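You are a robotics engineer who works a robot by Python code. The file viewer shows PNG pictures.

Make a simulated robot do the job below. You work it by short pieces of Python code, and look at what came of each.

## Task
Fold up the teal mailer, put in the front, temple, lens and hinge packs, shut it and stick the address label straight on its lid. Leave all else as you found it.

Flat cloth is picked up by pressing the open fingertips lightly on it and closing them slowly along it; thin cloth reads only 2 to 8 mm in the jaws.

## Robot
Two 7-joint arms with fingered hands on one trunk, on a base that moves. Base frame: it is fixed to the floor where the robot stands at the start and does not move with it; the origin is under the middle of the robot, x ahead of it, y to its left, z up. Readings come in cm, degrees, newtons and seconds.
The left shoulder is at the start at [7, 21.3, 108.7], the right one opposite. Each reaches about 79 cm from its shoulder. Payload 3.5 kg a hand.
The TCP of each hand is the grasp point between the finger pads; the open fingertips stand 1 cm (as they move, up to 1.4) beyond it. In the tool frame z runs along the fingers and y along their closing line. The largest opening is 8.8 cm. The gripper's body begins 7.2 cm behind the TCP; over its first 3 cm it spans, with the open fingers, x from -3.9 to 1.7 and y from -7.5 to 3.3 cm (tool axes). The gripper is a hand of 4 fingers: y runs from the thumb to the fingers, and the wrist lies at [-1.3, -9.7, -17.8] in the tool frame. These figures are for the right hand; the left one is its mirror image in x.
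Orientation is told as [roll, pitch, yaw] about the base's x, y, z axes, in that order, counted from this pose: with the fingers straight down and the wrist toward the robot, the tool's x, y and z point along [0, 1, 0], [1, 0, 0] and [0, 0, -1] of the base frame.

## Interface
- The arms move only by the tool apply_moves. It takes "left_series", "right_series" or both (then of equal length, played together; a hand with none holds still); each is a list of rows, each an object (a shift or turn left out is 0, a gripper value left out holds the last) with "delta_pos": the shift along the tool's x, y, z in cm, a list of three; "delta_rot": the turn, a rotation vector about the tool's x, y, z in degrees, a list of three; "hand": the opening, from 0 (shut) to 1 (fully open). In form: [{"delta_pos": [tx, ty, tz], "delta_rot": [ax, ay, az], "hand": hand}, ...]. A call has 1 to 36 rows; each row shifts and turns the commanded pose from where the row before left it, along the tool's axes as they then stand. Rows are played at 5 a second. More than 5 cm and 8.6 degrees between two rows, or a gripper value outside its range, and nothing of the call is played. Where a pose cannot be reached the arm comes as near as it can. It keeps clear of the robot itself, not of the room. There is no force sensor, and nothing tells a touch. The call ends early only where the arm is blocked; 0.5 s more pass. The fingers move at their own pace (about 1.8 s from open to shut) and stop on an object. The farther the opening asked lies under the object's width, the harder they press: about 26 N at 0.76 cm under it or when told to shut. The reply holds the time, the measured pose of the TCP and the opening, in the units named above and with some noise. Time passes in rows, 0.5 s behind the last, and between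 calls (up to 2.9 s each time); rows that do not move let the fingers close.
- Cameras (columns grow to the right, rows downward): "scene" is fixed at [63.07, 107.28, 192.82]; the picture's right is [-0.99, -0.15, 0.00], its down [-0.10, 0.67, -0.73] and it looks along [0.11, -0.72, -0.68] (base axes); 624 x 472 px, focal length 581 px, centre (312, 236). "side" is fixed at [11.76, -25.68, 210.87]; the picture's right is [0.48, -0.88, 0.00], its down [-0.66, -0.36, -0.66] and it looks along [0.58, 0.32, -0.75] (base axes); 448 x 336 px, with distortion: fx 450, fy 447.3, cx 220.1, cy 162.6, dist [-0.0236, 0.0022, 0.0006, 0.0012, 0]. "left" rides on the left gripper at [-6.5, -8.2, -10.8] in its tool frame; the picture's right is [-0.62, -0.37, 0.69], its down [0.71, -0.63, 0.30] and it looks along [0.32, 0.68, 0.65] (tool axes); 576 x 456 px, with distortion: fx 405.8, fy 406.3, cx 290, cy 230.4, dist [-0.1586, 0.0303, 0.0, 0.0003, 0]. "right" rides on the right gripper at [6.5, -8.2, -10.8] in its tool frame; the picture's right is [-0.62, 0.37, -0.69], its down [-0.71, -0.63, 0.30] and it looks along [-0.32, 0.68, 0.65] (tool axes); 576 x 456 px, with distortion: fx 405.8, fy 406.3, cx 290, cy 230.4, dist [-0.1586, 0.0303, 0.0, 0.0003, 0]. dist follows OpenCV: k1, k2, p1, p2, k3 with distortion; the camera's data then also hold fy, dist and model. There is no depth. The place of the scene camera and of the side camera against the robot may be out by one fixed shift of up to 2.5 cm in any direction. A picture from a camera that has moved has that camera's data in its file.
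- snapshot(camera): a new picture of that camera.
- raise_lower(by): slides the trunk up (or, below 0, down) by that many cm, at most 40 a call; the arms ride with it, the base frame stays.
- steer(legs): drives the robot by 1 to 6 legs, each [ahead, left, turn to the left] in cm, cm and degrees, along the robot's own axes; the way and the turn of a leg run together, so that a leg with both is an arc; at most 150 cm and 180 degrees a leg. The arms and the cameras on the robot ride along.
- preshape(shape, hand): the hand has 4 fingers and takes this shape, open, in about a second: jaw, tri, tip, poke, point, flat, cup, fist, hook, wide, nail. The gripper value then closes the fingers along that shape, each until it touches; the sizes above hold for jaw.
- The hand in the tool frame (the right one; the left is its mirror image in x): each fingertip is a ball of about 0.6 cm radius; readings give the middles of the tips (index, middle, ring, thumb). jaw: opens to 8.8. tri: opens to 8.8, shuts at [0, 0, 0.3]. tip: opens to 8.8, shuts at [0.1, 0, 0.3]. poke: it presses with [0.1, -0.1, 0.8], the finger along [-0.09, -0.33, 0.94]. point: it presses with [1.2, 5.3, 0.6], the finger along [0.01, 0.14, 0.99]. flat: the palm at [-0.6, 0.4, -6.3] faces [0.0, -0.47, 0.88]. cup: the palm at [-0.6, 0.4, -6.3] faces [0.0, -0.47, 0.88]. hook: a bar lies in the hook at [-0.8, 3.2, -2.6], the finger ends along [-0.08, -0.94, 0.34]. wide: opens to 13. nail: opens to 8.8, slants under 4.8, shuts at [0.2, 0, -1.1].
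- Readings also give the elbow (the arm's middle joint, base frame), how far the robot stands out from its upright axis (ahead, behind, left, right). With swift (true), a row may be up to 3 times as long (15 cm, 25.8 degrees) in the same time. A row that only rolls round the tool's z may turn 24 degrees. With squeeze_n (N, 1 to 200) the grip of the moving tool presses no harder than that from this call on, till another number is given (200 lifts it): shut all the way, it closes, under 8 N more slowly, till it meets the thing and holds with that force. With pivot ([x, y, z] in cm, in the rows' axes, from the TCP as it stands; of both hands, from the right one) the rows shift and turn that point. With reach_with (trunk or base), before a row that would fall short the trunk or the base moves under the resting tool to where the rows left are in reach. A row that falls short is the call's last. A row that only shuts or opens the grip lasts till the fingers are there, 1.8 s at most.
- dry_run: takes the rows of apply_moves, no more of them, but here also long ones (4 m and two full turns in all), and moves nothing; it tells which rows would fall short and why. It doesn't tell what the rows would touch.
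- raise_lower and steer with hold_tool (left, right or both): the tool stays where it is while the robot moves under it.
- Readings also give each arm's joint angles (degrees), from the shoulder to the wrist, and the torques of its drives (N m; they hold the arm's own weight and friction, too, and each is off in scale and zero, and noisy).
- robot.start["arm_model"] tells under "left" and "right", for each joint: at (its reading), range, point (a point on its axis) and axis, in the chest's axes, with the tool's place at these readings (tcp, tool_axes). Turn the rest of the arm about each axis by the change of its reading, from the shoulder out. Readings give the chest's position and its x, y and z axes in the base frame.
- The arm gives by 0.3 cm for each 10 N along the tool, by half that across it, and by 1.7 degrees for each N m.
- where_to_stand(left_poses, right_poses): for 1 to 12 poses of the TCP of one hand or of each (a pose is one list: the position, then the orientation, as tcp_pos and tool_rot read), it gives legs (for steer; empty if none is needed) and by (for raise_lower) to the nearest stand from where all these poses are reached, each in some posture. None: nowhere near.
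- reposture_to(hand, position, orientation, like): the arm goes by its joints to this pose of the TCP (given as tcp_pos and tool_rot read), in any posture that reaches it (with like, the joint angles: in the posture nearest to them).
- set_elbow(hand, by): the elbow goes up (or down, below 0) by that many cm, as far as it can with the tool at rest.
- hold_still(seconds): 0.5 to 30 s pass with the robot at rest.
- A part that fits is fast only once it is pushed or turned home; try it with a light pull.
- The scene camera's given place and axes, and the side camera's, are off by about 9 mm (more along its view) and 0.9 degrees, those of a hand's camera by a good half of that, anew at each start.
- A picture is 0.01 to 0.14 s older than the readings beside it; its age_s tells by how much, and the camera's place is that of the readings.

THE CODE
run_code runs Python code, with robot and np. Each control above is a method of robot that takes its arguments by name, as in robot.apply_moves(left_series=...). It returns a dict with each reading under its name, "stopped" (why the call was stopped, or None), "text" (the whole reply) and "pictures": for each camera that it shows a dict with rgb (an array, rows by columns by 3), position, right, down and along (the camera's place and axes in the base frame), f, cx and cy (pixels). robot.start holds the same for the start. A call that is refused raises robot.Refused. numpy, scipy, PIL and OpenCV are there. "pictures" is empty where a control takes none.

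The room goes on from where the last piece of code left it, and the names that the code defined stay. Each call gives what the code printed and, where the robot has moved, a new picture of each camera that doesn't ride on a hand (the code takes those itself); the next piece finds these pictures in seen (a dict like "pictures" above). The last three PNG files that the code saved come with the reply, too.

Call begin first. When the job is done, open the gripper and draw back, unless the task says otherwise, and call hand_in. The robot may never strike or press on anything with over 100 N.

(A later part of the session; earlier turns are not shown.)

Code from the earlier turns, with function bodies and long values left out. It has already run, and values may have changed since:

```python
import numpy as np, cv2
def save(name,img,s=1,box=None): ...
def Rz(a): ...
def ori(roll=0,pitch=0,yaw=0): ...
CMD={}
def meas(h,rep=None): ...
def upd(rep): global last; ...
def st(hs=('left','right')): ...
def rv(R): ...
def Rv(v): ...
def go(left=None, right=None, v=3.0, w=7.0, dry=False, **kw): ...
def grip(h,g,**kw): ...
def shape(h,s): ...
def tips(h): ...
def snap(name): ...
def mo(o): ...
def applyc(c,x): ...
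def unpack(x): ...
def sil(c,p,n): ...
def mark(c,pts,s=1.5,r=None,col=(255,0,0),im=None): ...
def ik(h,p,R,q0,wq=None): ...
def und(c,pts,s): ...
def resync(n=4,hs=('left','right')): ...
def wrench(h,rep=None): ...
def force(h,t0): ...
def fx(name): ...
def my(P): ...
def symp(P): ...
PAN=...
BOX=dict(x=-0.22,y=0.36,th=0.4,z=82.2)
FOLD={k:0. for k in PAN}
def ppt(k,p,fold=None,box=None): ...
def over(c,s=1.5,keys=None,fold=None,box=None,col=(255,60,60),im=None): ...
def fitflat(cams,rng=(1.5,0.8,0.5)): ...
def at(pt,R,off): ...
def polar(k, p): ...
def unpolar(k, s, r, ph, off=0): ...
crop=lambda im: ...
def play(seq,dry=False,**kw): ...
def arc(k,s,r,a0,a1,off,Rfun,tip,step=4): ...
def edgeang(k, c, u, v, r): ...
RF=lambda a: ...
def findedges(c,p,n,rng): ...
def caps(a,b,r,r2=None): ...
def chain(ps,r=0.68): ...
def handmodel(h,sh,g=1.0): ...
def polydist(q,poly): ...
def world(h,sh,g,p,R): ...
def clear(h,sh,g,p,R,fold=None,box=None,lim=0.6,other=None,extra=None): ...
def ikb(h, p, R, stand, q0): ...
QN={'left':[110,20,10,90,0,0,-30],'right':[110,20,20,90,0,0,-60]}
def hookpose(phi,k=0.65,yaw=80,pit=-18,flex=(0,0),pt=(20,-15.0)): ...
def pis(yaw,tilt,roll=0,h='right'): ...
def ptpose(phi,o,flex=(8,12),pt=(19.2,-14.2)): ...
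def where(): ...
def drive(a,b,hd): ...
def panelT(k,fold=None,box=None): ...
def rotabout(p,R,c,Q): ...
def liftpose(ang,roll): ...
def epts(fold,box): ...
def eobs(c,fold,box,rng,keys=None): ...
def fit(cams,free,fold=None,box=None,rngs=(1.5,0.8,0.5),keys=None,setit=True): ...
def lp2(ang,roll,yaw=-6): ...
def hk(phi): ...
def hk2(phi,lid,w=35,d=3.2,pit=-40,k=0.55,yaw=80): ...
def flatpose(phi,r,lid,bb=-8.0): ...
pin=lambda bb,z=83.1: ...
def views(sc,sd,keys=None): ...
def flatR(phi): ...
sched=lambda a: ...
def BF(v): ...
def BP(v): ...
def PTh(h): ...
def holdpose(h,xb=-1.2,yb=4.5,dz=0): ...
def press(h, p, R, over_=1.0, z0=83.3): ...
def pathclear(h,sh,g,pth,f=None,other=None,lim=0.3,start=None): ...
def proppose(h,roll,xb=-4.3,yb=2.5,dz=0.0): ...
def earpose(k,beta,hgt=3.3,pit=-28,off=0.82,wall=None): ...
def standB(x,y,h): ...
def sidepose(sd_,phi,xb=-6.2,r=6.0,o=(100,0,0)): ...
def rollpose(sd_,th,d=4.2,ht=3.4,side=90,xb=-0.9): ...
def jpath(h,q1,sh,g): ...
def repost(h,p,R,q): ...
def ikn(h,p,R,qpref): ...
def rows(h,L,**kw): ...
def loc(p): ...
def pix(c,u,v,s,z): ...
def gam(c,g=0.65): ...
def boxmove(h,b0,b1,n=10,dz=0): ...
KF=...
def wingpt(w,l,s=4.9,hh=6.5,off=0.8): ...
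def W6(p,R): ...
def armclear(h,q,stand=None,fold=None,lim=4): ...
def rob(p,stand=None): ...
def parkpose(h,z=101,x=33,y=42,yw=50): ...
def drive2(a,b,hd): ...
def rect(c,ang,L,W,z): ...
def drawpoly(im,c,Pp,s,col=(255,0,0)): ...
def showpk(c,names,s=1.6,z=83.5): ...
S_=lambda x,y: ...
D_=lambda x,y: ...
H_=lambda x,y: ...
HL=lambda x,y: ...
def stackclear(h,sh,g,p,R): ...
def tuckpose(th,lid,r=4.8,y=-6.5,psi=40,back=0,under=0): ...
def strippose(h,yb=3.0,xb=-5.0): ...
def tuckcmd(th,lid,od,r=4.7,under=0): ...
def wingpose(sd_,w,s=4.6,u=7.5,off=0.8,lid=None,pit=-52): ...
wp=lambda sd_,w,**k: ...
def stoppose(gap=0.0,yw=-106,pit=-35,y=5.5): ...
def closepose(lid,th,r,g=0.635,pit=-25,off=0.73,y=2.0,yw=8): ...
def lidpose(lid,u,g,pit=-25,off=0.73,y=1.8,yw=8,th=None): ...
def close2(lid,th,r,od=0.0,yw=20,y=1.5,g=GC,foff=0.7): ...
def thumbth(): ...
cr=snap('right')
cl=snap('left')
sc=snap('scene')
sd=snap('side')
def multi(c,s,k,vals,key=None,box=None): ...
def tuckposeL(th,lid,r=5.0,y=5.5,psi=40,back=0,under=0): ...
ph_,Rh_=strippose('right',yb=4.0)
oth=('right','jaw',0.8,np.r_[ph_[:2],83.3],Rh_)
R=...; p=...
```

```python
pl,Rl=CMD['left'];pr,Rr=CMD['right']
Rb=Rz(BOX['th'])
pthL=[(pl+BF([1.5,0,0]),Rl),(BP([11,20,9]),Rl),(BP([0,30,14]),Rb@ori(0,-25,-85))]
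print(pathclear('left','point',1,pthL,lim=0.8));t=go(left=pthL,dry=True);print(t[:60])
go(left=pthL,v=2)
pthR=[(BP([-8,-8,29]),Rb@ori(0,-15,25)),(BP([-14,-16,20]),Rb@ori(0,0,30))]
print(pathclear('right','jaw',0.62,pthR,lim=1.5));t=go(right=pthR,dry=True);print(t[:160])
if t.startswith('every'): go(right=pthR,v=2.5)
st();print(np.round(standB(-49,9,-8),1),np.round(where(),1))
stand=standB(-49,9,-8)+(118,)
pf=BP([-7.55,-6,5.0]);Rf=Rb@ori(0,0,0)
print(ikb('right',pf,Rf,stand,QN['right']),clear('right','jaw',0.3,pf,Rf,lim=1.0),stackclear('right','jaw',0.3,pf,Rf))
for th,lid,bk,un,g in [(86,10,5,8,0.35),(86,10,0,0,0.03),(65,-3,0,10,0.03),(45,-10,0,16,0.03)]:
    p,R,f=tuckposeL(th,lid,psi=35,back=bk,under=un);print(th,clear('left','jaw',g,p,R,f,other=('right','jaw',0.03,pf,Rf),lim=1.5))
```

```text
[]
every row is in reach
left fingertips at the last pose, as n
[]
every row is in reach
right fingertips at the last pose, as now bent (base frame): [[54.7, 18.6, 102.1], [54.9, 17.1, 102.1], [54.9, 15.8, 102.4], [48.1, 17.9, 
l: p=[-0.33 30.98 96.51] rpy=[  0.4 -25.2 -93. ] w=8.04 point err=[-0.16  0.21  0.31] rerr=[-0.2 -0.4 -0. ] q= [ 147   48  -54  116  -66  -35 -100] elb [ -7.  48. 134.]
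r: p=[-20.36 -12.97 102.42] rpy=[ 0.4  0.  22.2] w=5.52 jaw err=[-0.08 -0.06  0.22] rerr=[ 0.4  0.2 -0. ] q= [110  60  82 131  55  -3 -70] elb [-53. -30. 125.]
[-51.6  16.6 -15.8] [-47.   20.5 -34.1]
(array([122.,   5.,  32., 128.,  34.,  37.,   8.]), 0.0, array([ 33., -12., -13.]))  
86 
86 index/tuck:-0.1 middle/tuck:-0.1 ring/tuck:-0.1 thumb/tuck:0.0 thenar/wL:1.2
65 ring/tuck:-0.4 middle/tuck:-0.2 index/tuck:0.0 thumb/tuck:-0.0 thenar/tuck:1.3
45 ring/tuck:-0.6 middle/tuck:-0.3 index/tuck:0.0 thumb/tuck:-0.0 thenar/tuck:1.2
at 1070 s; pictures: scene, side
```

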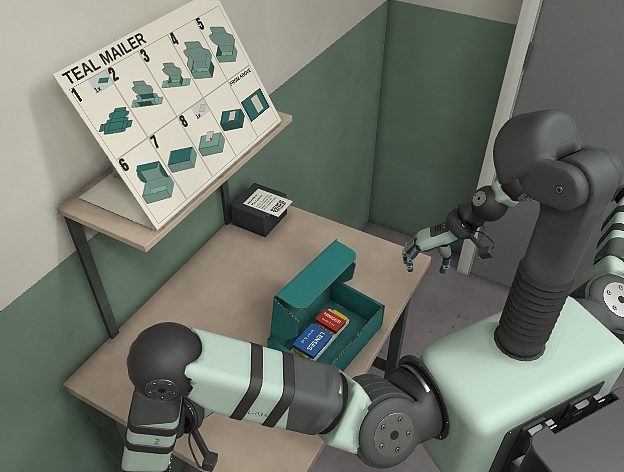

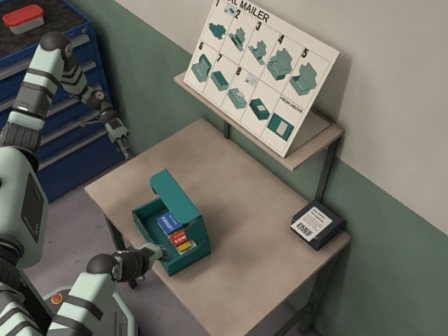

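```python
shape('left','jaw')
drive(*standB(-49,9,-8))
sc=snap('scene'); sd=snap('side');fit([sc,sd],['x','y','th','lid'],keys=KF+['pL','pR'])
Rb=Rz(BOX['th']);pf=BP([-7.55,-6,5.0]);Rf=Rb@ori(0,0,0)
pth=[(pf+BF([-1,0,9]),Rf,0.33),(pf+[0,0,4.5],Rf,0.33),(pf,Rf,0.33)]
t=go(right=pth,dry=True);print(t[:100],pathclear('right','jaw',0.33,pth,lim=0.7))
if t.startswith('every'):
    go(right=pth[:2],v=2);go(right=pth[2],v=1);grip('right',0,squeeze_n=25)
st();oth=('right','jaw',0.03,*meas('right'))
p5,R5,_=tuckposeL(86,FOLD['lid'],psi=35,back=5.5,under=4)
pl,Rl=CMD['left']
pthL=[(BP([-5,22,19]),Rl@Rv(rv(Rl.T@R5)*0.5),0.4),(p5-R5[:,2]*3,R5,0.4),(p5,R5,0.4)]
seq=[tuckposeL(th,lid,psi=35,under=un)[:2] for th,lid,un in [(86,10,4),(75,3,8),(62,-4,13),(48,-9,16),(32,-12,18)]]
t=go(left=pthL+seq,dry=True);print(t[:260],pathclear('left','jaw',0.4,pthL,other=oth,lim=1.0))
```

```text
stand [-51.2  17.  -15.1]
fit {'x': '-4.22~0.0', 'y': '1.17~0.0', 'th': '-7.63~0.2', 'lid': '9.93~0.2'} [221, 225] 0.23
every row is in reach
right fingertips at the last pose, as now bent (base frame): [[65.2, 22.8, 86. []
l: p=[-10.57  41.11  96.43] rpy=[  0.1 -25.1 -74.4] w=8.14 jaw err=[ 0.01  0.03 -0.02] rerr=[-0.1 -0.  -0. ] q= [ 147   48  -54  116  -66  -35 -100] elb [-22.  55. 134.]
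r: p=[-12.41  -3.57  87.37] rpy=[-0.1  0.2 -7.3] w=0.12 jaw err=[0.09 0.21 0.17] rerr=[-0.1  0.2  0.3] q= [102  25  57 126  59  44  -3] elb [-26. -23. 123.]
every row is in reach
left fingertips at the last pose, as now bent (base frame): [[86.7, 23.4, 109.0], [87.0, 24.1, 107.7], [87.6, 24.9, 106.8], [78.1, 28.4, 108.6]] []
at 1085 s; pictures: scene, side
```

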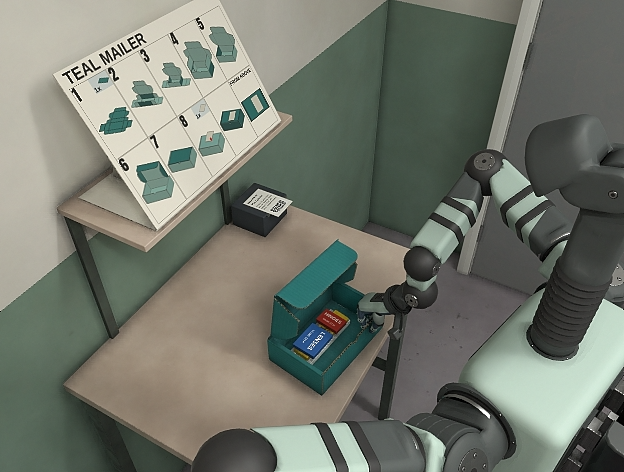

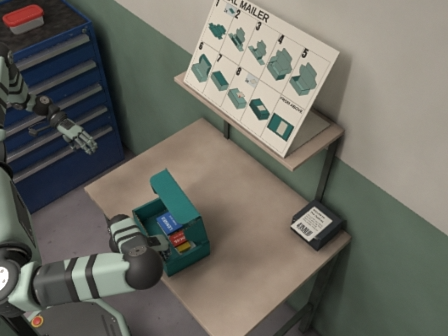

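```python
go(left=pthL,v=2,w=6);st()
cl=snap('left');sc=snap('scene'); sd=snap('side');fit([sc,sd],['x','y','th','lid'],keys=KF+['pL','pR'])
save('a.png',over(cl,1.5,['tuck','lid','wL','wR']),1)
p0,R0,_=tuckposeL(85,FOLD['lid'],psi=35,under=3)
print(pathclear('left','jaw',0.4,[(p0,R0)],other=oth,lim=0.6))
go(left=(p0,R0),v=1.0);st()
cl=snap('left');save('b.png',over(cl,1.5,['tuck','lid','wL','wR']),1)
```

```text
l: p=[ -5.59  11.56 103.63] rpy=[123.  -89.5 174.5] w=3.5 jaw err=[-0.03 -0.13  0.08] rerr=[-0.  -0.2  0.1] q= [  52   47   68  108  -76  -20 -123] elb [-18.  50. 106.]
r: p=[-12.42  -3.59  87.38] rpy=[-0.   0.2 -7.3] w=0.0 jaw err=[0.09 0.19 0.18] rerr=[0.  0.2 0.3] q= [102  25  57 126  59  44  -3] elb [-26. -23. 124.]
fit {'x': '-4.25~0.0', 'y': '0.70~0.0', 'th': '-10.58~0.2', 'lid': '9.88~0.2'} [170, 210] 0.21
[]
l: p=[ -2.8    6.26 103.77] rpy=[123.7 -89.5 170.6] w=3.5 jaw err=[-0.03 -0.02  0.11] rerr=[-0.  -0.2 -0.1] q= [  51   39   78   97  -68  -20 -119] elb [-17.  46. 103.]
r: p=[-12.41  -3.62  87.38] rpy=[-0.   0.2 -7.3] w=0.0 jaw err=[0.1  0.16 0.18] rerr=[0.  0.2 0.3] q= [102  25  57 126  59  44  -3] elb [-26. -23. 124.]
at 1093 s; pictures: scene, side, a.png, b.png
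```

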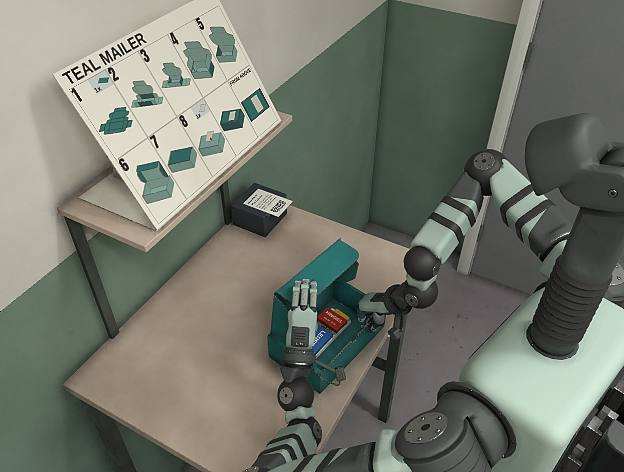

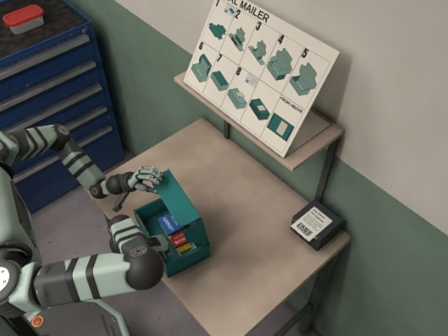

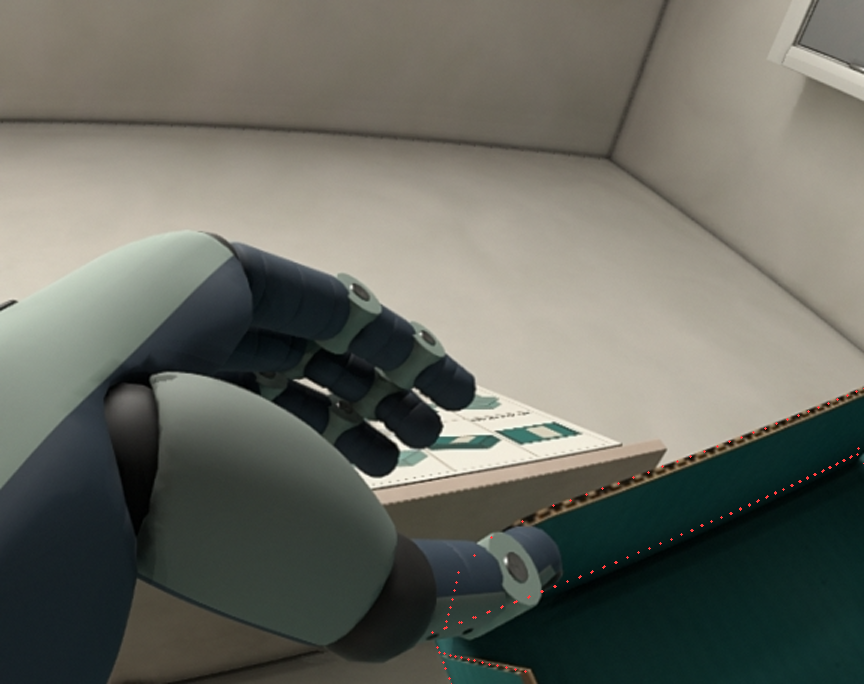

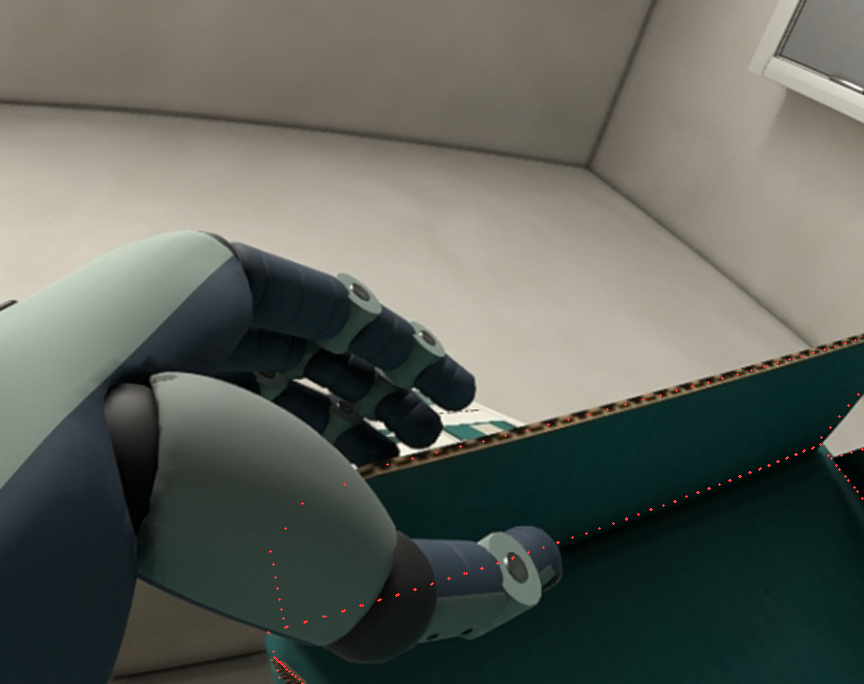

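```python
grip('left',0,squeeze_n=40);upd(robot.hold_still(seconds=0.5))
seq=[tuckposeL(th,lid,psi=35,under=un)[:2] for th,lid,un in [(76,3,9),(63,-5,14),(48,-11,18)]]
t=go(left=seq,dry=True);print(t[:60])
go(left=seq,v=0.6,w=5);st()
cl=snap('left');sc=snap('scene'); sd=snap('side')
FOLD.update(lid=-10,tuck=52)
for i in range(2): fit([sc,sd,cl],['x','y','th','pit','z','lid','tuck'],keys=KF+['pL','pR'],rngs=(4,2.5,1.5,0.8))
Rk,tk=panelT('tuck');print([((t-tk)@Rk-[29.4,0,0]).round(2) for t in tips('left')])
save('a.png',over(cl,1.5,['tuck','lid','wL','wR']),1);save('b.png',views(sc,sd),1)
```

```text
every row is in reach
left fingertips at the last pose, as n
l: p=[  4.55   4.94 108.44] rpy=[-54.9 -18.2 -10.8] w=0.0 jaw err=[-0.06  0.04  0.45] rerr=[-0.1 -0.8 -0.2] q= [ 85  51  89 114  10  26 -35] elb [-14.  50. 117.]
r: p=[-12.41  -3.62  87.4 ] rpy=[ 0.1  0.  -7.4] w=0.0 jaw err=[0.09 0.16 0.2 ] rerr=[ 0.1 -0.   0.2] q= [102  25  57 126  59  44  -3] elb [-26. -23. 124.]
fit {'x': '-4.06~0.1', 'y': '0.64~0.0', 'th': '-10.78~0.2', 'pit': '-0.90~0.6', 'z': '81.88~0.1', 'lid': '-8.79~0.8', 'tuck': '49.61~16.1'} [127, 191, 3] 0.26
fit {'x': '-4.06~0.1', 'y': '0.64~0.0', 'th': '-10.73~0.2', 'pit': '-0.98~0.6', 'z': '81.88~0.1', 'lid': '-9.04~0.8', 'tuck': '114.67~4.9'} [135, 195, 5] 0.27
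[array([ 1.1 ,  5.21, -5.43]), array([ 0.73,  6.08, -4.4 ]), array([ 0.42,  7.17, -3.28]), array([ 1.85,  5.6 , -4.99])]
at 1099 s; pictures: scene, side, a.png, b.png
```

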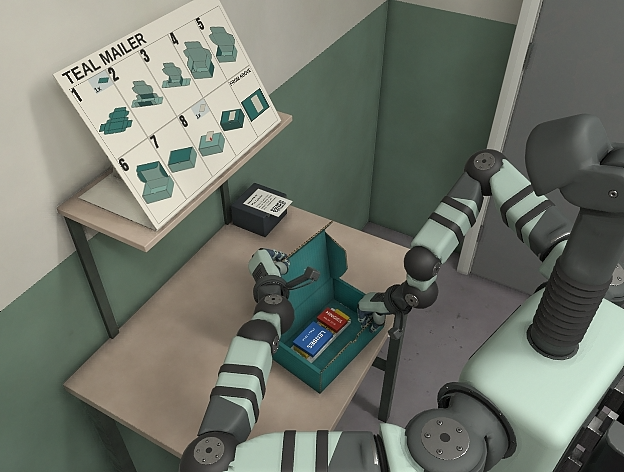

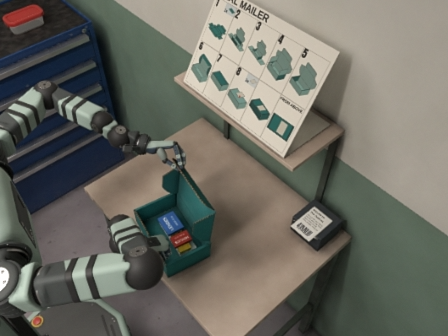

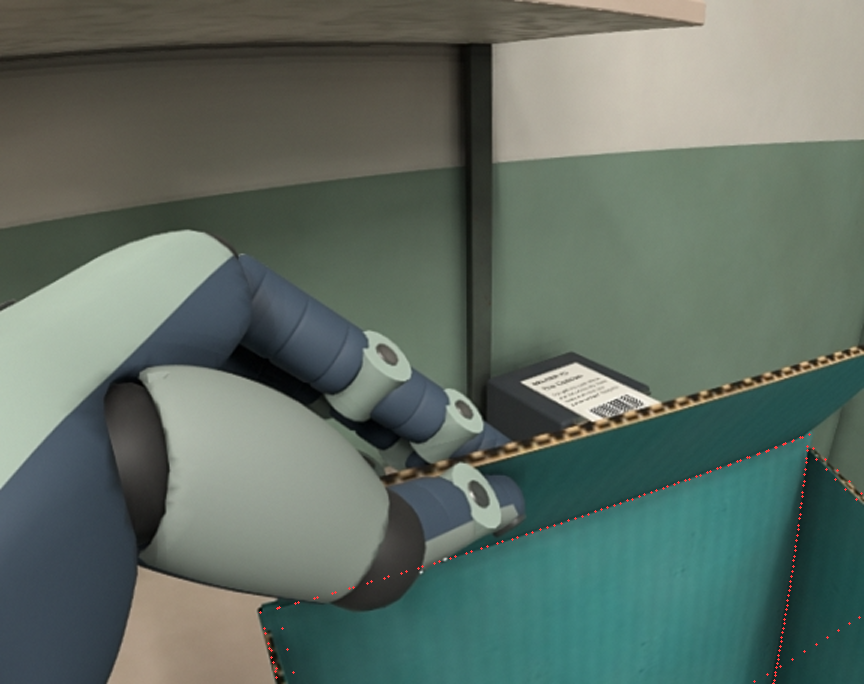

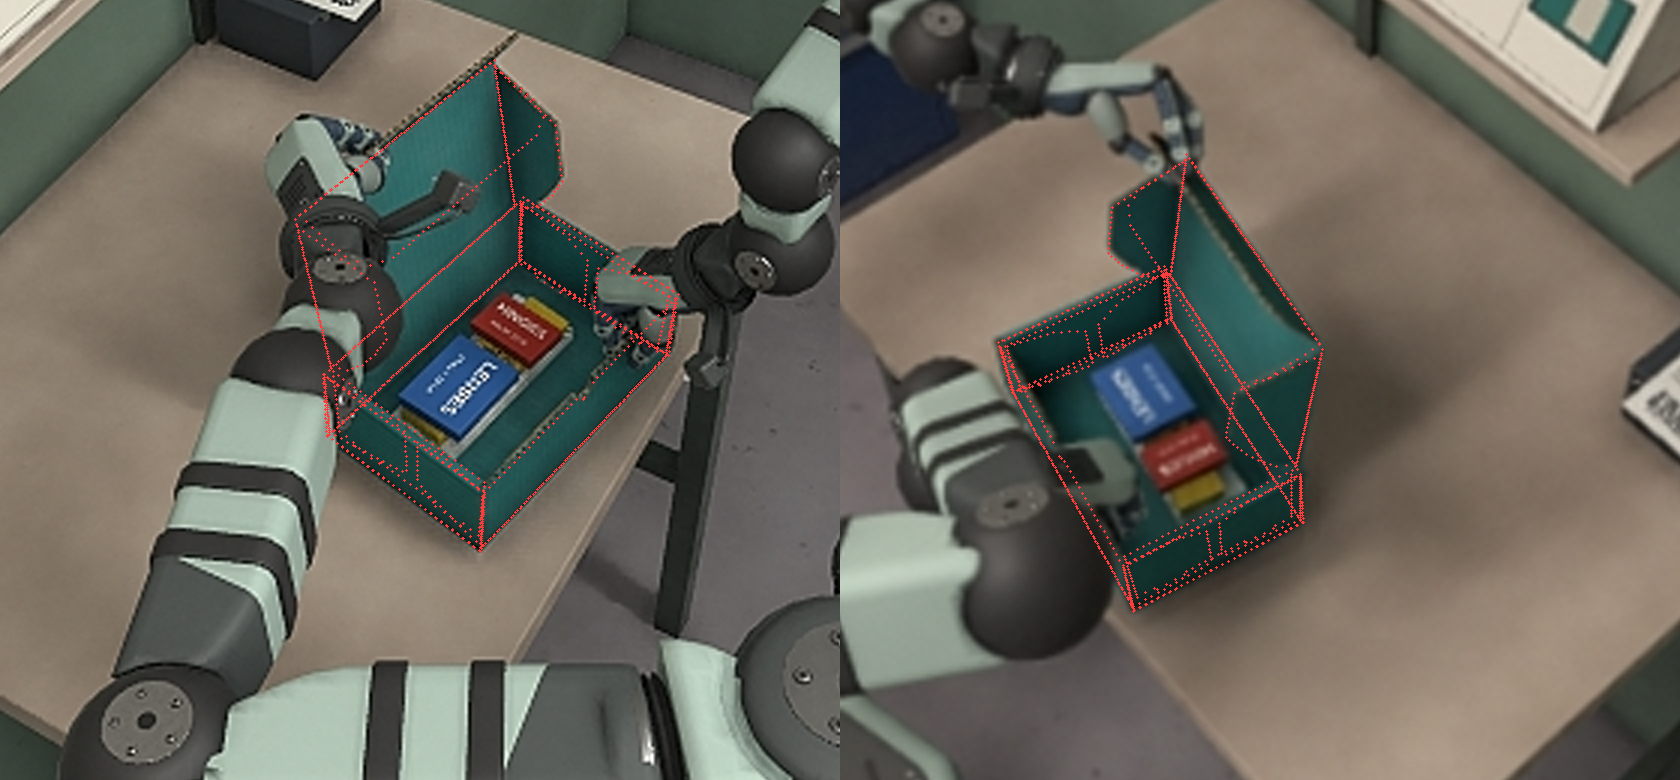

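```python
BOX.update(x=-4.2,y=0.7,th=-10.65,pit=0,z=82.2);FOLD.update(tuck=40,lid=-9)
go(left=[tuckposeL(33,-9,psi=35,under=17,r=5.25)[:2]],v=0.5,w=4)
upd(robot.hold_still(seconds=5));st()
cl=snap('left');sc=snap('scene'); sd=snap('side')
FOLD.update(tuck=28,lid=-9);fit([sc,sd],['x','y','th','lid','tuck'],keys=KF+['pL','pR'],rngs=(2.5,1.5,0.8))
save('a.png',views(sc,sd),1)
go(left=[tuckposeL(th,lid,psi=35,under=un,r=5.2)[:2] for th,lid,un in [(45,-4,8),(57,2,2)]],v=0.8,w=6)
grip('left',0.45)
p,R=CMD['left'];pth=[(p-R[:,2]*6,R),(p-R[:,2]*8+BF([-1,5,0]),R)]
t=go(left=pth,dry=True);print(t[:60]);go(left=pth if t.startswith('every') else pth[:1],v=1.5)
cl=snap('left');sc=snap('scene'); sd=snap('side')
FOLD.update(tuck=58,lid=3);fit([sc,sd],['x','y','th','lid','tuck'],keys=KF+['pL','pR'],rngs=(3,2,1.5,0.8))
save('b.png',views(sc,sd),1);save('c.png',over(cl,1.5,['tuck','lid','wL','wR']),1);st()
```

```text
l: p=[  4.87   4.74 108.92] rpy=[-55.1  -5.7 -10.7] w=0.0 jaw err=[-0.22 -0.06  0.05] rerr=[-0.2 -0.3 -0.1] q= [ 91  48  92 109  27  18 -18] elb [-12.  49. 120.]
r: p=[-12.24  -3.61  87.33] rpy=[ 0.   0.  -7.5] w=0.0 jaw err=[0.27 0.17 0.13] rerr=[0.  0.  0.1] q= [102  25  57 126  60  44  -2] elb [-26. -23. 124.]
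fit {'x': '-4.18~0.0', 'y': '0.72~0.0', 'th': '-10.83~0.2', 'lid': '-5.06~0.4', 'tuck': '24.12~1.1'} [131, 199] 0.43
every row is in reach
left fingertips at the last pose, as n
fit {'x': '-4.25~0.0', 'y': '0.56~0.1', 'th': '-10.30~0.3', 'lid': '4.54~0.2', 'tuck': '115.56~3.8'} [92, 198] 0.25
l: p=[ -2.66  17.89 109.52] rpy=[-54.8 -55.6 -11.1] w=3.91 jaw err=[-0.06 -0.14 -0.08] rerr=[ 0.1 -0.2 -0.1] q= [ 66  77  77 132 -43   4 -92] elb [-23.  60. 115.]
r: p=[-12.43  -3.53  87.31] rpy=[ 0.   0.1 -7.5] w=0.0 jaw err=[0.08 0.25 0.11] rerr=[0.  0.1 0.1] q= [102  25  57 126  59  43  -2] elb [-27. -23. 124.]
at 1113 s; pictures: scene, side, a.png, b.png, c.png
```

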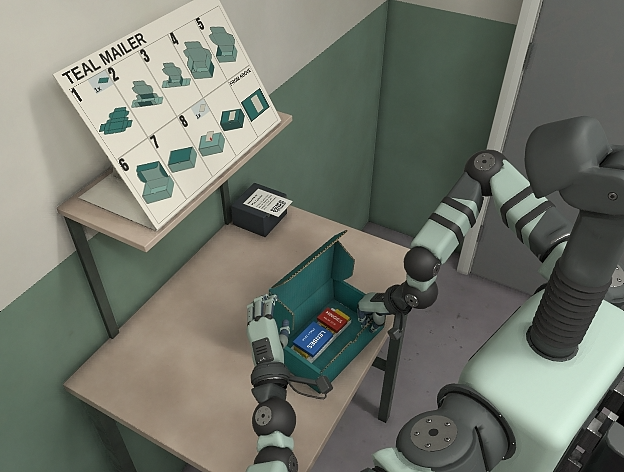

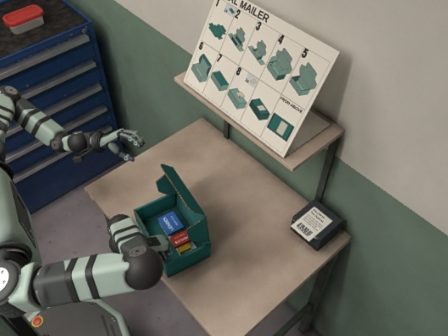

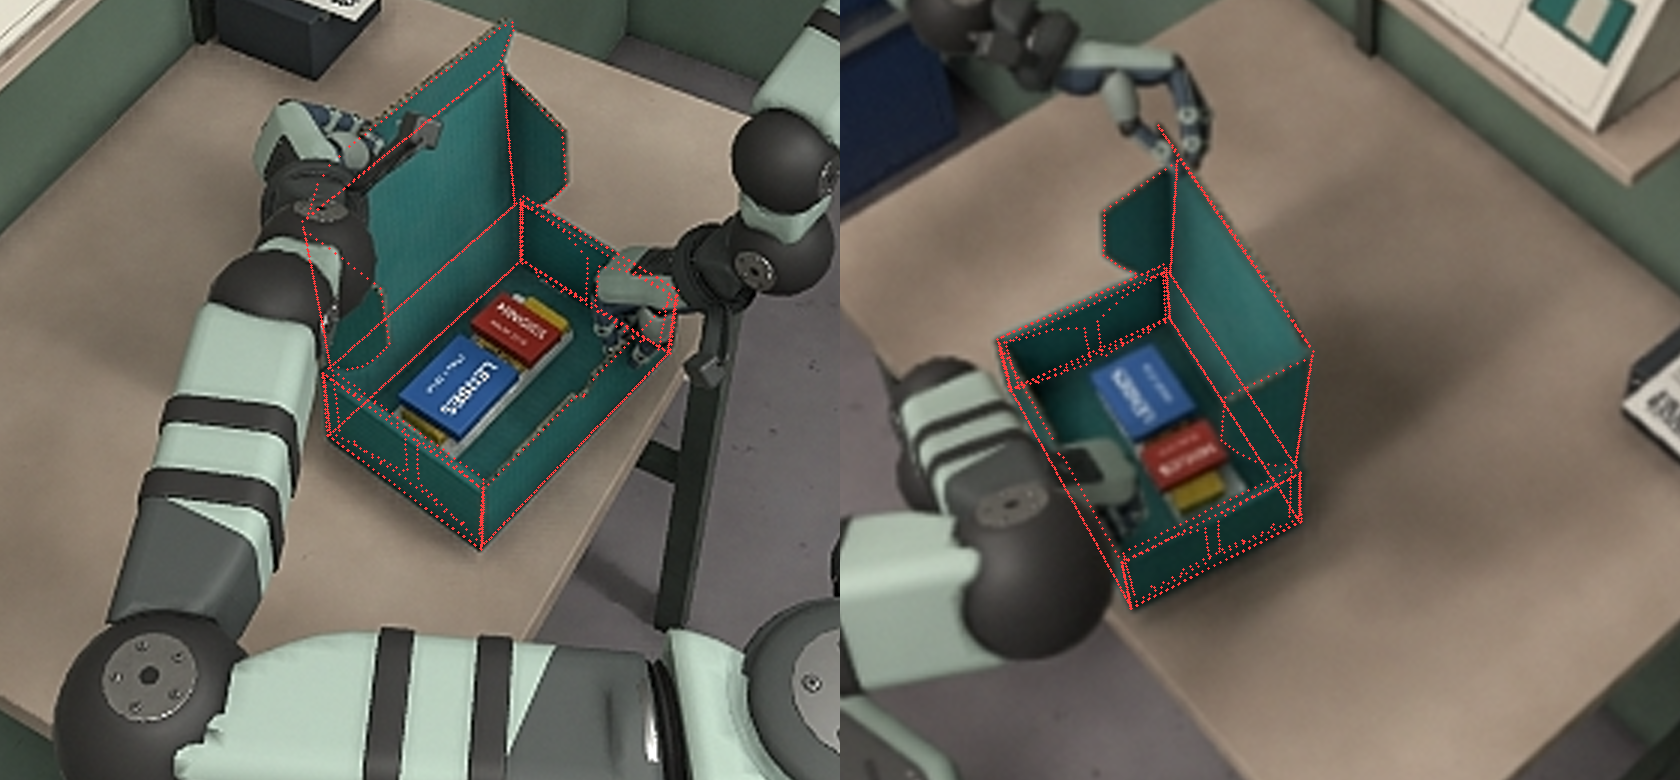

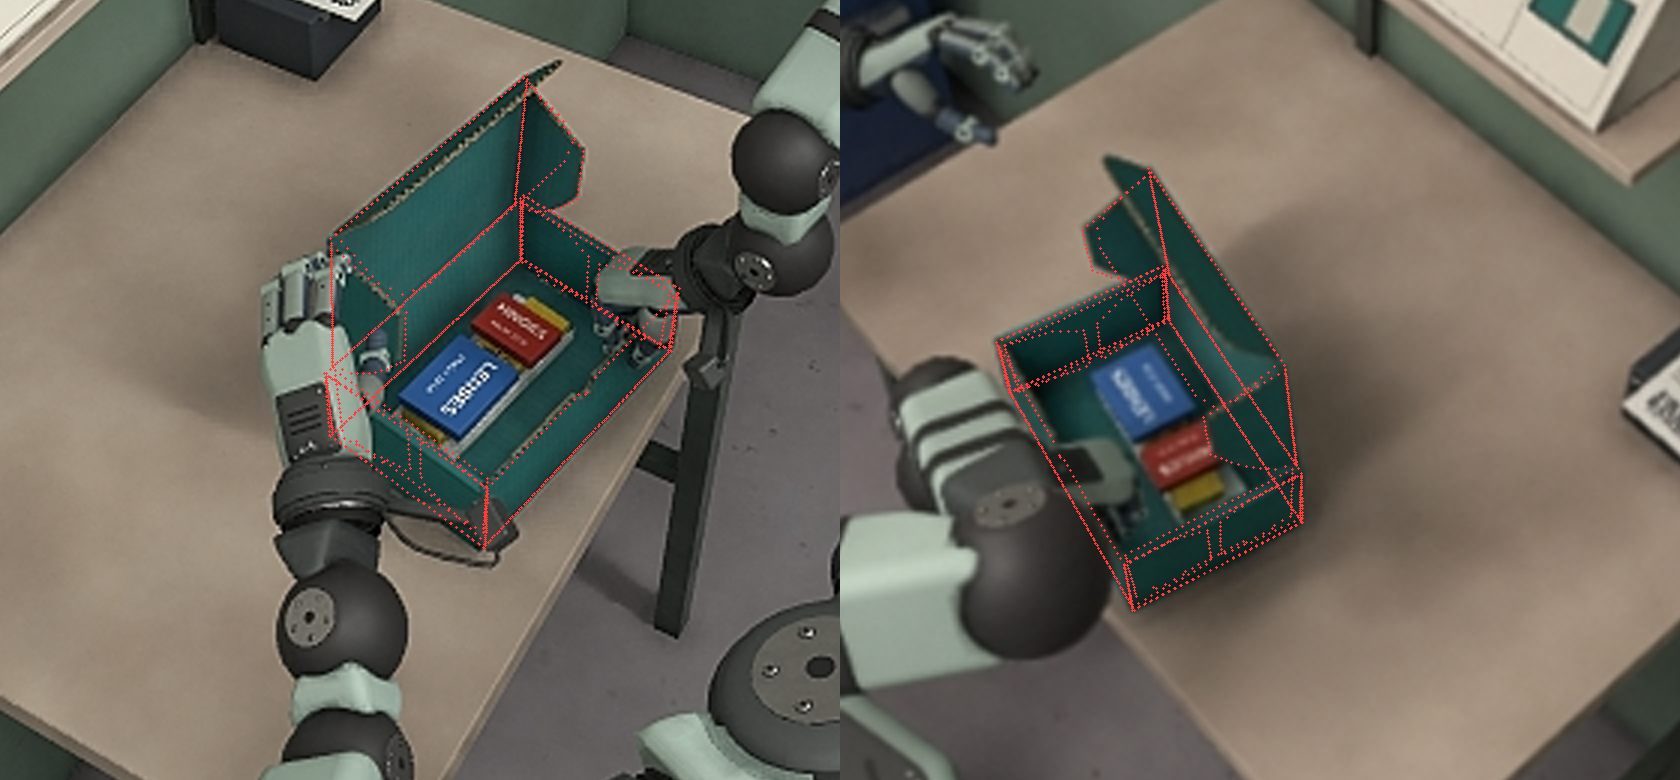

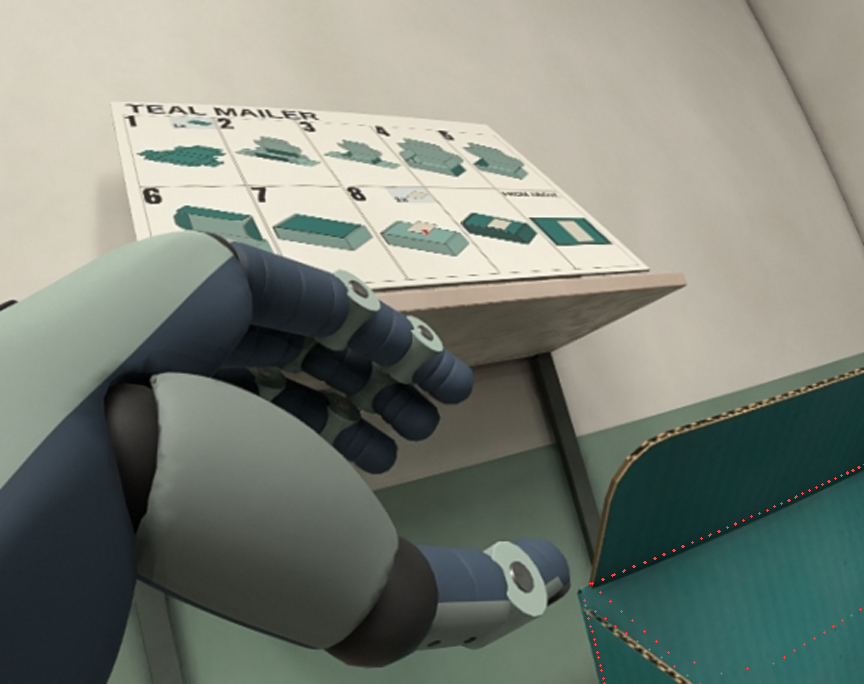

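```python
BOX.update(x=-4.25,y=0.68,th=-10.6);FOLD.update(tuck=44,lid=4.5)
fit([sc,sd,cl],['x','y','th','lid','tuck'],keys=KF+['pL','pR'],rngs=(1.5,0.8,0.5))
save('a.png',over(cl,1.5,['tuck','lid','wL','wR']),1)
oth=('right','jaw',0.03,*meas('right'))
T0,L0=FOLD['tuck'],FOLD['lid']
def tuckcmdL(th,lid,od,r=4.8,under=0,y=3.5,psi=40,back=0):
    p,R,f=tuckposeL(th,lid,r=r,psi=psi,under=under,y=y,back=back);H=ppt('B',[14.8,y,0]);d=(H-p);d-=BF([0,1,0])*(d@BF([0,1,0]));d/=np.linalg.norm(d)
    return p+d*od,R
pth=[tuckcmdL(T0,L0,0,back=7),tuckcmdL(T0,L0,0)]
seq=[tuckcmdL(60,7,0.45),tuckcmdL(75,6,0.7,under=2),tuckcmdL(90,5,0.7,under=5),tuckcmdL(100,4,0.65,under=9),tuckcmdL(80,4,0.3,under=3),tuckcmdL(62,4,0)]
print(pathclear('left','jaw',0.45,pth,other=oth,lim=0.6),go(left=pth+seq,dry=True)[:200])
f={**FOLD,'tuck':100,'lid':4};print(clear('left','jaw',0.03,*tuckcmdL(100,4,0,under=9),f,other=oth,lim=1.2))
```

```text
fit {'x': '-4.26~0.0', 'y': '0.53~0.1', 'th': '-10.46~0.2', 'lid': '4.66~0.2', 'tuck': '37.87~1.5'} [105, 201, 0] 0.15
[] every row is in reach
left fingertips at the last pose, as now bent (base frame): [[75.8, 25.7, 108.7], [77.1, 26.1, 108.3], [78.4, 26.6, 107.8], [74.3, 27.1, 103.8]]
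ring/tuck:-0.3 middle/tuck:-0.2 index/tuck:-0.0 thumb/tuck:-0.0 thenar/tuck:1.2
at 1113 s; pictures: scene, side, a.png
```

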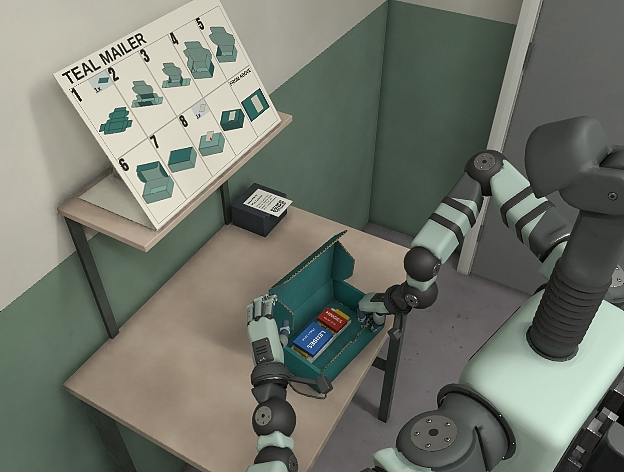

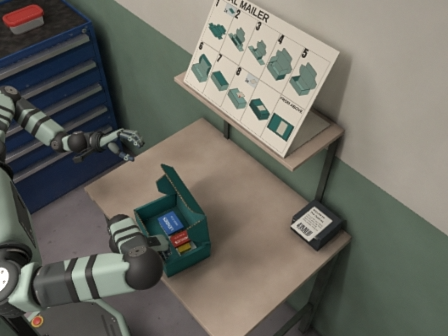

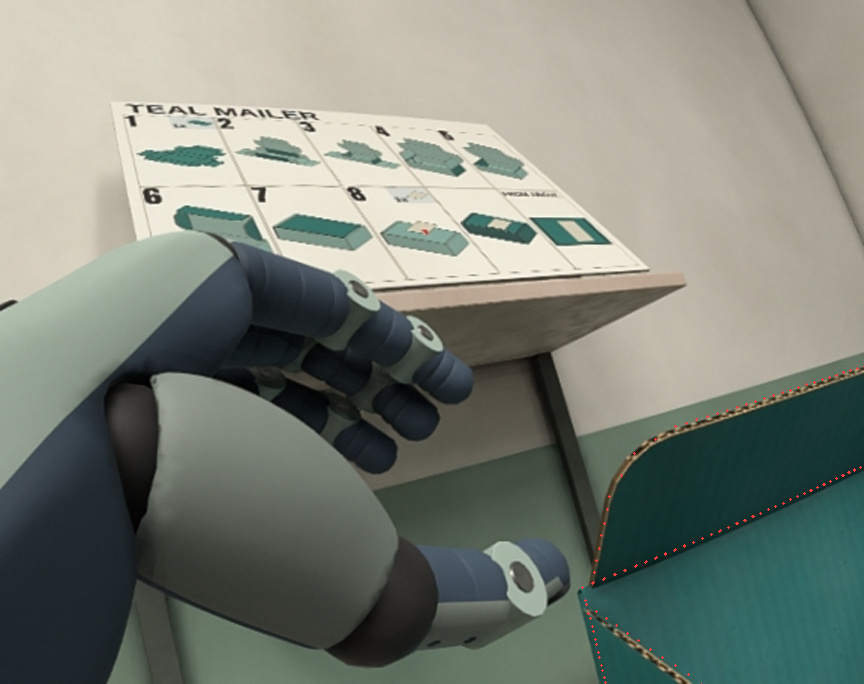

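```python
BOX.update(y=0.65)
go(left=pth,v=1.5);grip('left',0,squeeze_n=30)
seq=[tuckcmdL(50,7,0.3),tuckcmdL(62,7,0.55),tuckcmdL(75,6,0.7,under=2),tuckcmdL(90,5,0.7,under=3),tuckcmdL(100,4,0.65,under=5),tuckcmdL(80,4,0.3,under=2),tuckcmdL(62,4,0)]
go(left=seq,v=1.3,w=7.5)
grip('left',0.45)
p,R=CMD['left'];pth=[(p-R[:,2]*6,R),(p-R[:,2]*8+BF([-1,6,0]),R)]
t=go(left=pth,dry=True);print(t[:60]);go(left=pth if t.startswith('every') else pth[:1],v=1.5)
cl=snap('left');sc=snap('scene'); sd=snap('side')
FOLD.update(tuck=62,lid=5);fit([sc,sd,cl],['x','y','th','lid','tuck'],keys=KF+['pL','pR'],rngs=(1.5,1.0,0.8))
save('a.png',views(sc,sd),1);save('b.png',multi(cl,1.6,'tuck',(55,65,75)),1);st()
```

```text
every row is in reach
left fingertips at the last pose, as n
fit {'x': '-4.30~0.0', 'y': '0.61~0.1', 'th': '-10.23~0.2', 'lid': '4.27~0.2', 'tuck': '60.82~1.4'} [123, 202, 0] 0.18
l: p=[ -4.37  16.83 108.38] rpy=[-49.3 -64.5 -10.9] w=3.94 jaw err=[ 0.01  0.03 -0.08] rerr=[ 0.3 -0.2  0.2] q= [  57   70   76  134  -55    3 -112] elb [-22.  58. 112.]
r: p=[-12.42  -3.56  87.3 ] rpy=[ 0.   0.1 -7.6] w=0.0 jaw err=[0.09 0.22 0.1 ] rerr=[0.  0.1 0. ] q= [102  24  57 125  59  44  -3] elb [-27. -23. 123.]
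at 1125 s; pictures: scene, side, a.png, b.png
```

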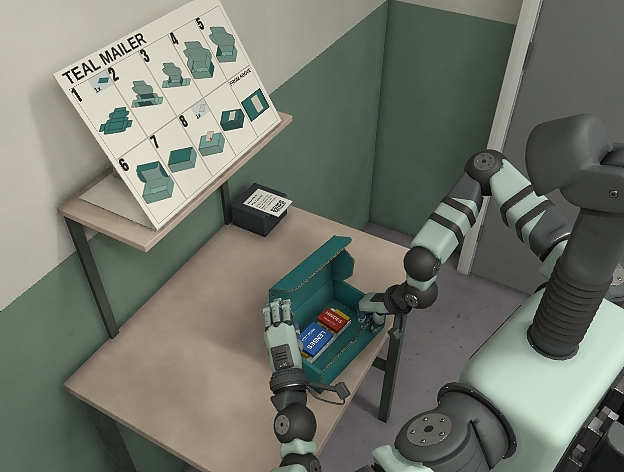

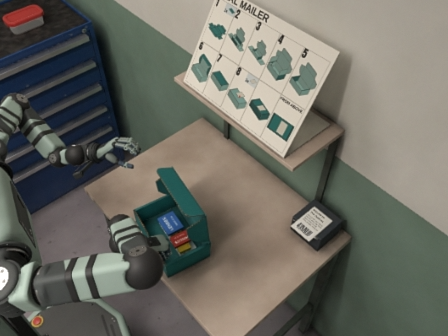

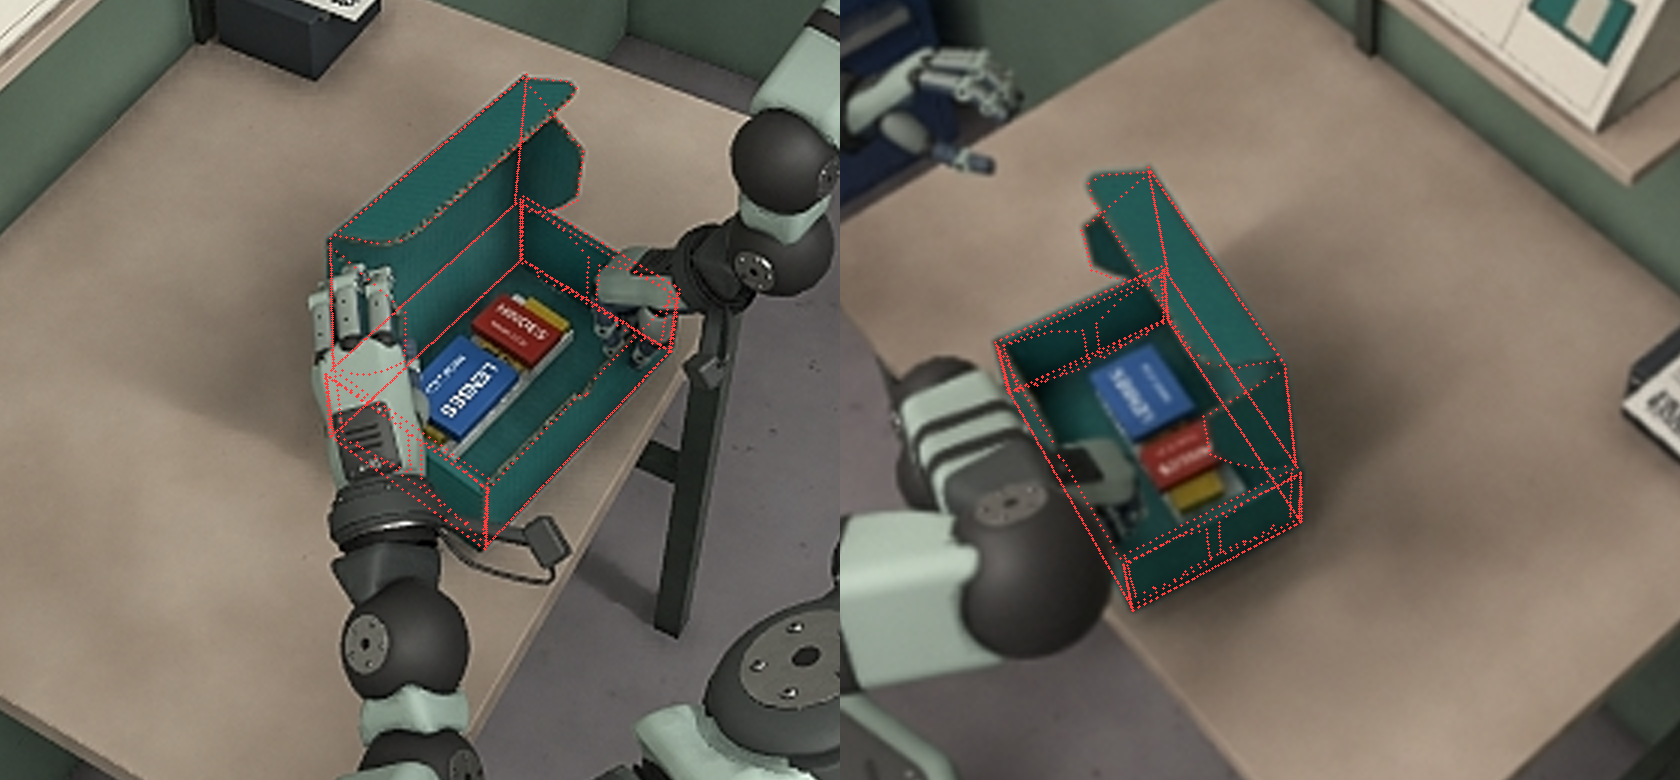

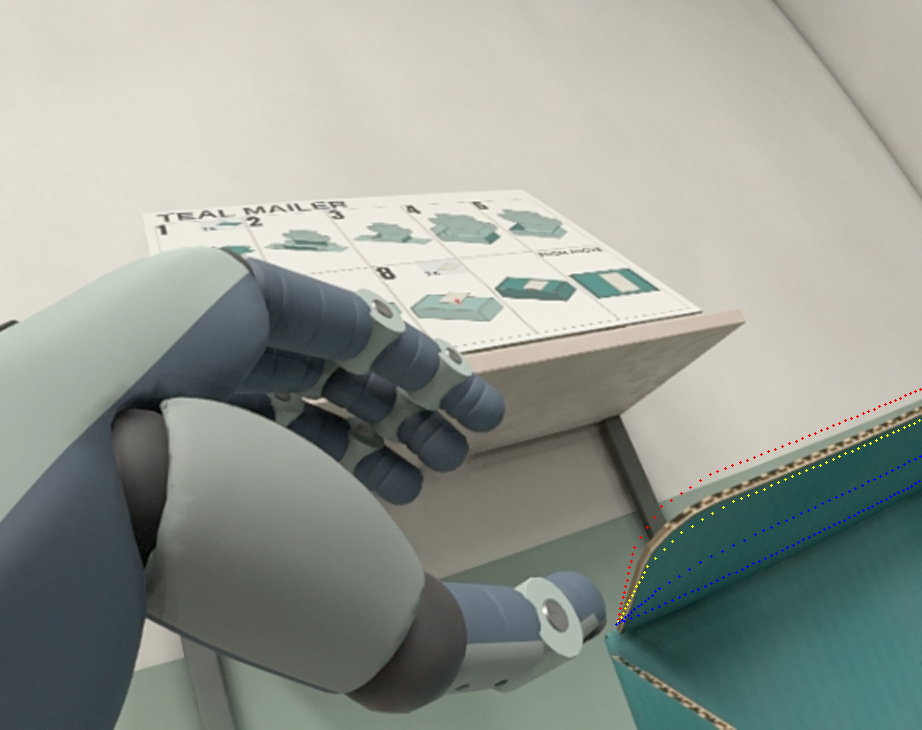

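```python
grip('right',0.4,squeeze_n=200)
p,R=CMD['right'];Rb=Rz(BOX['th'])
pthR=[(p+[0,0,6],R),(BP([-12,-14,18]),Rb@ori(0,0,30))]
pl,Rl=CMD['left'];Rl2=Rb@ori(0,-30,-85)
pthL=[(BP([-3,28,21]),Rl@Rv(rv(Rl.T@Rl2)*0.5)),(BP([-2,36,13]),Rl2)]
t=go(left=pthL,right=pthR,dry=True);print(t[:200])
if t.startswith('every'):
    go(left=pthL,right=pthR,v=2,w=6)
    drive2(*standB(-45,10,-22));st()
    sc=snap('scene'); sd=snap('side');fit([sc,sd],['x','y','th','lid','tuck'],keys=KF+['pL','pR'],rngs=(1.5,1.0,0.6))
    save('a.png',views(sc,sd),1)
```

```text
every row is in reach
left fingertips at the last pose, as now bent (base frame): [[86.3, 55.1, 96.2], [87.5, 54.5, 96.3], [88.8, 54.0, 96.6], [88.7, 59.0, 93.8]]
right fingertips at the last pose, as
None
stand [-47.3  18.  -32.6]
l: p=[ 7.92 21.34 95.43] rpy=[   0.   -30.  -112.5] w=3.94 jaw err=[0. 0. 0.] rerr=[0. 0. 0.] q= [  90   76   72   83   35  -64 -139] elb [ -7.  50. 118.]
r: p=[-23.85 -18.13 100.18] rpy=[ 0.  -0.4  2.4] w=3.47 jaw err=[0. 0. 0.] rerr=[0. 0. 0.] q= [125  67  64 142  54  11 -52] elb [-57. -32. 126.]
fit {'x': '-4.18~0.0', 'y': '0.80~0.0', 'th': '-10.29~0.2', 'lid': '4.53~0.2', 'tuck': '60.25~1.5'} [221, 216] 0.33
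at 1133 s; pictures: scene, side, a.png
```

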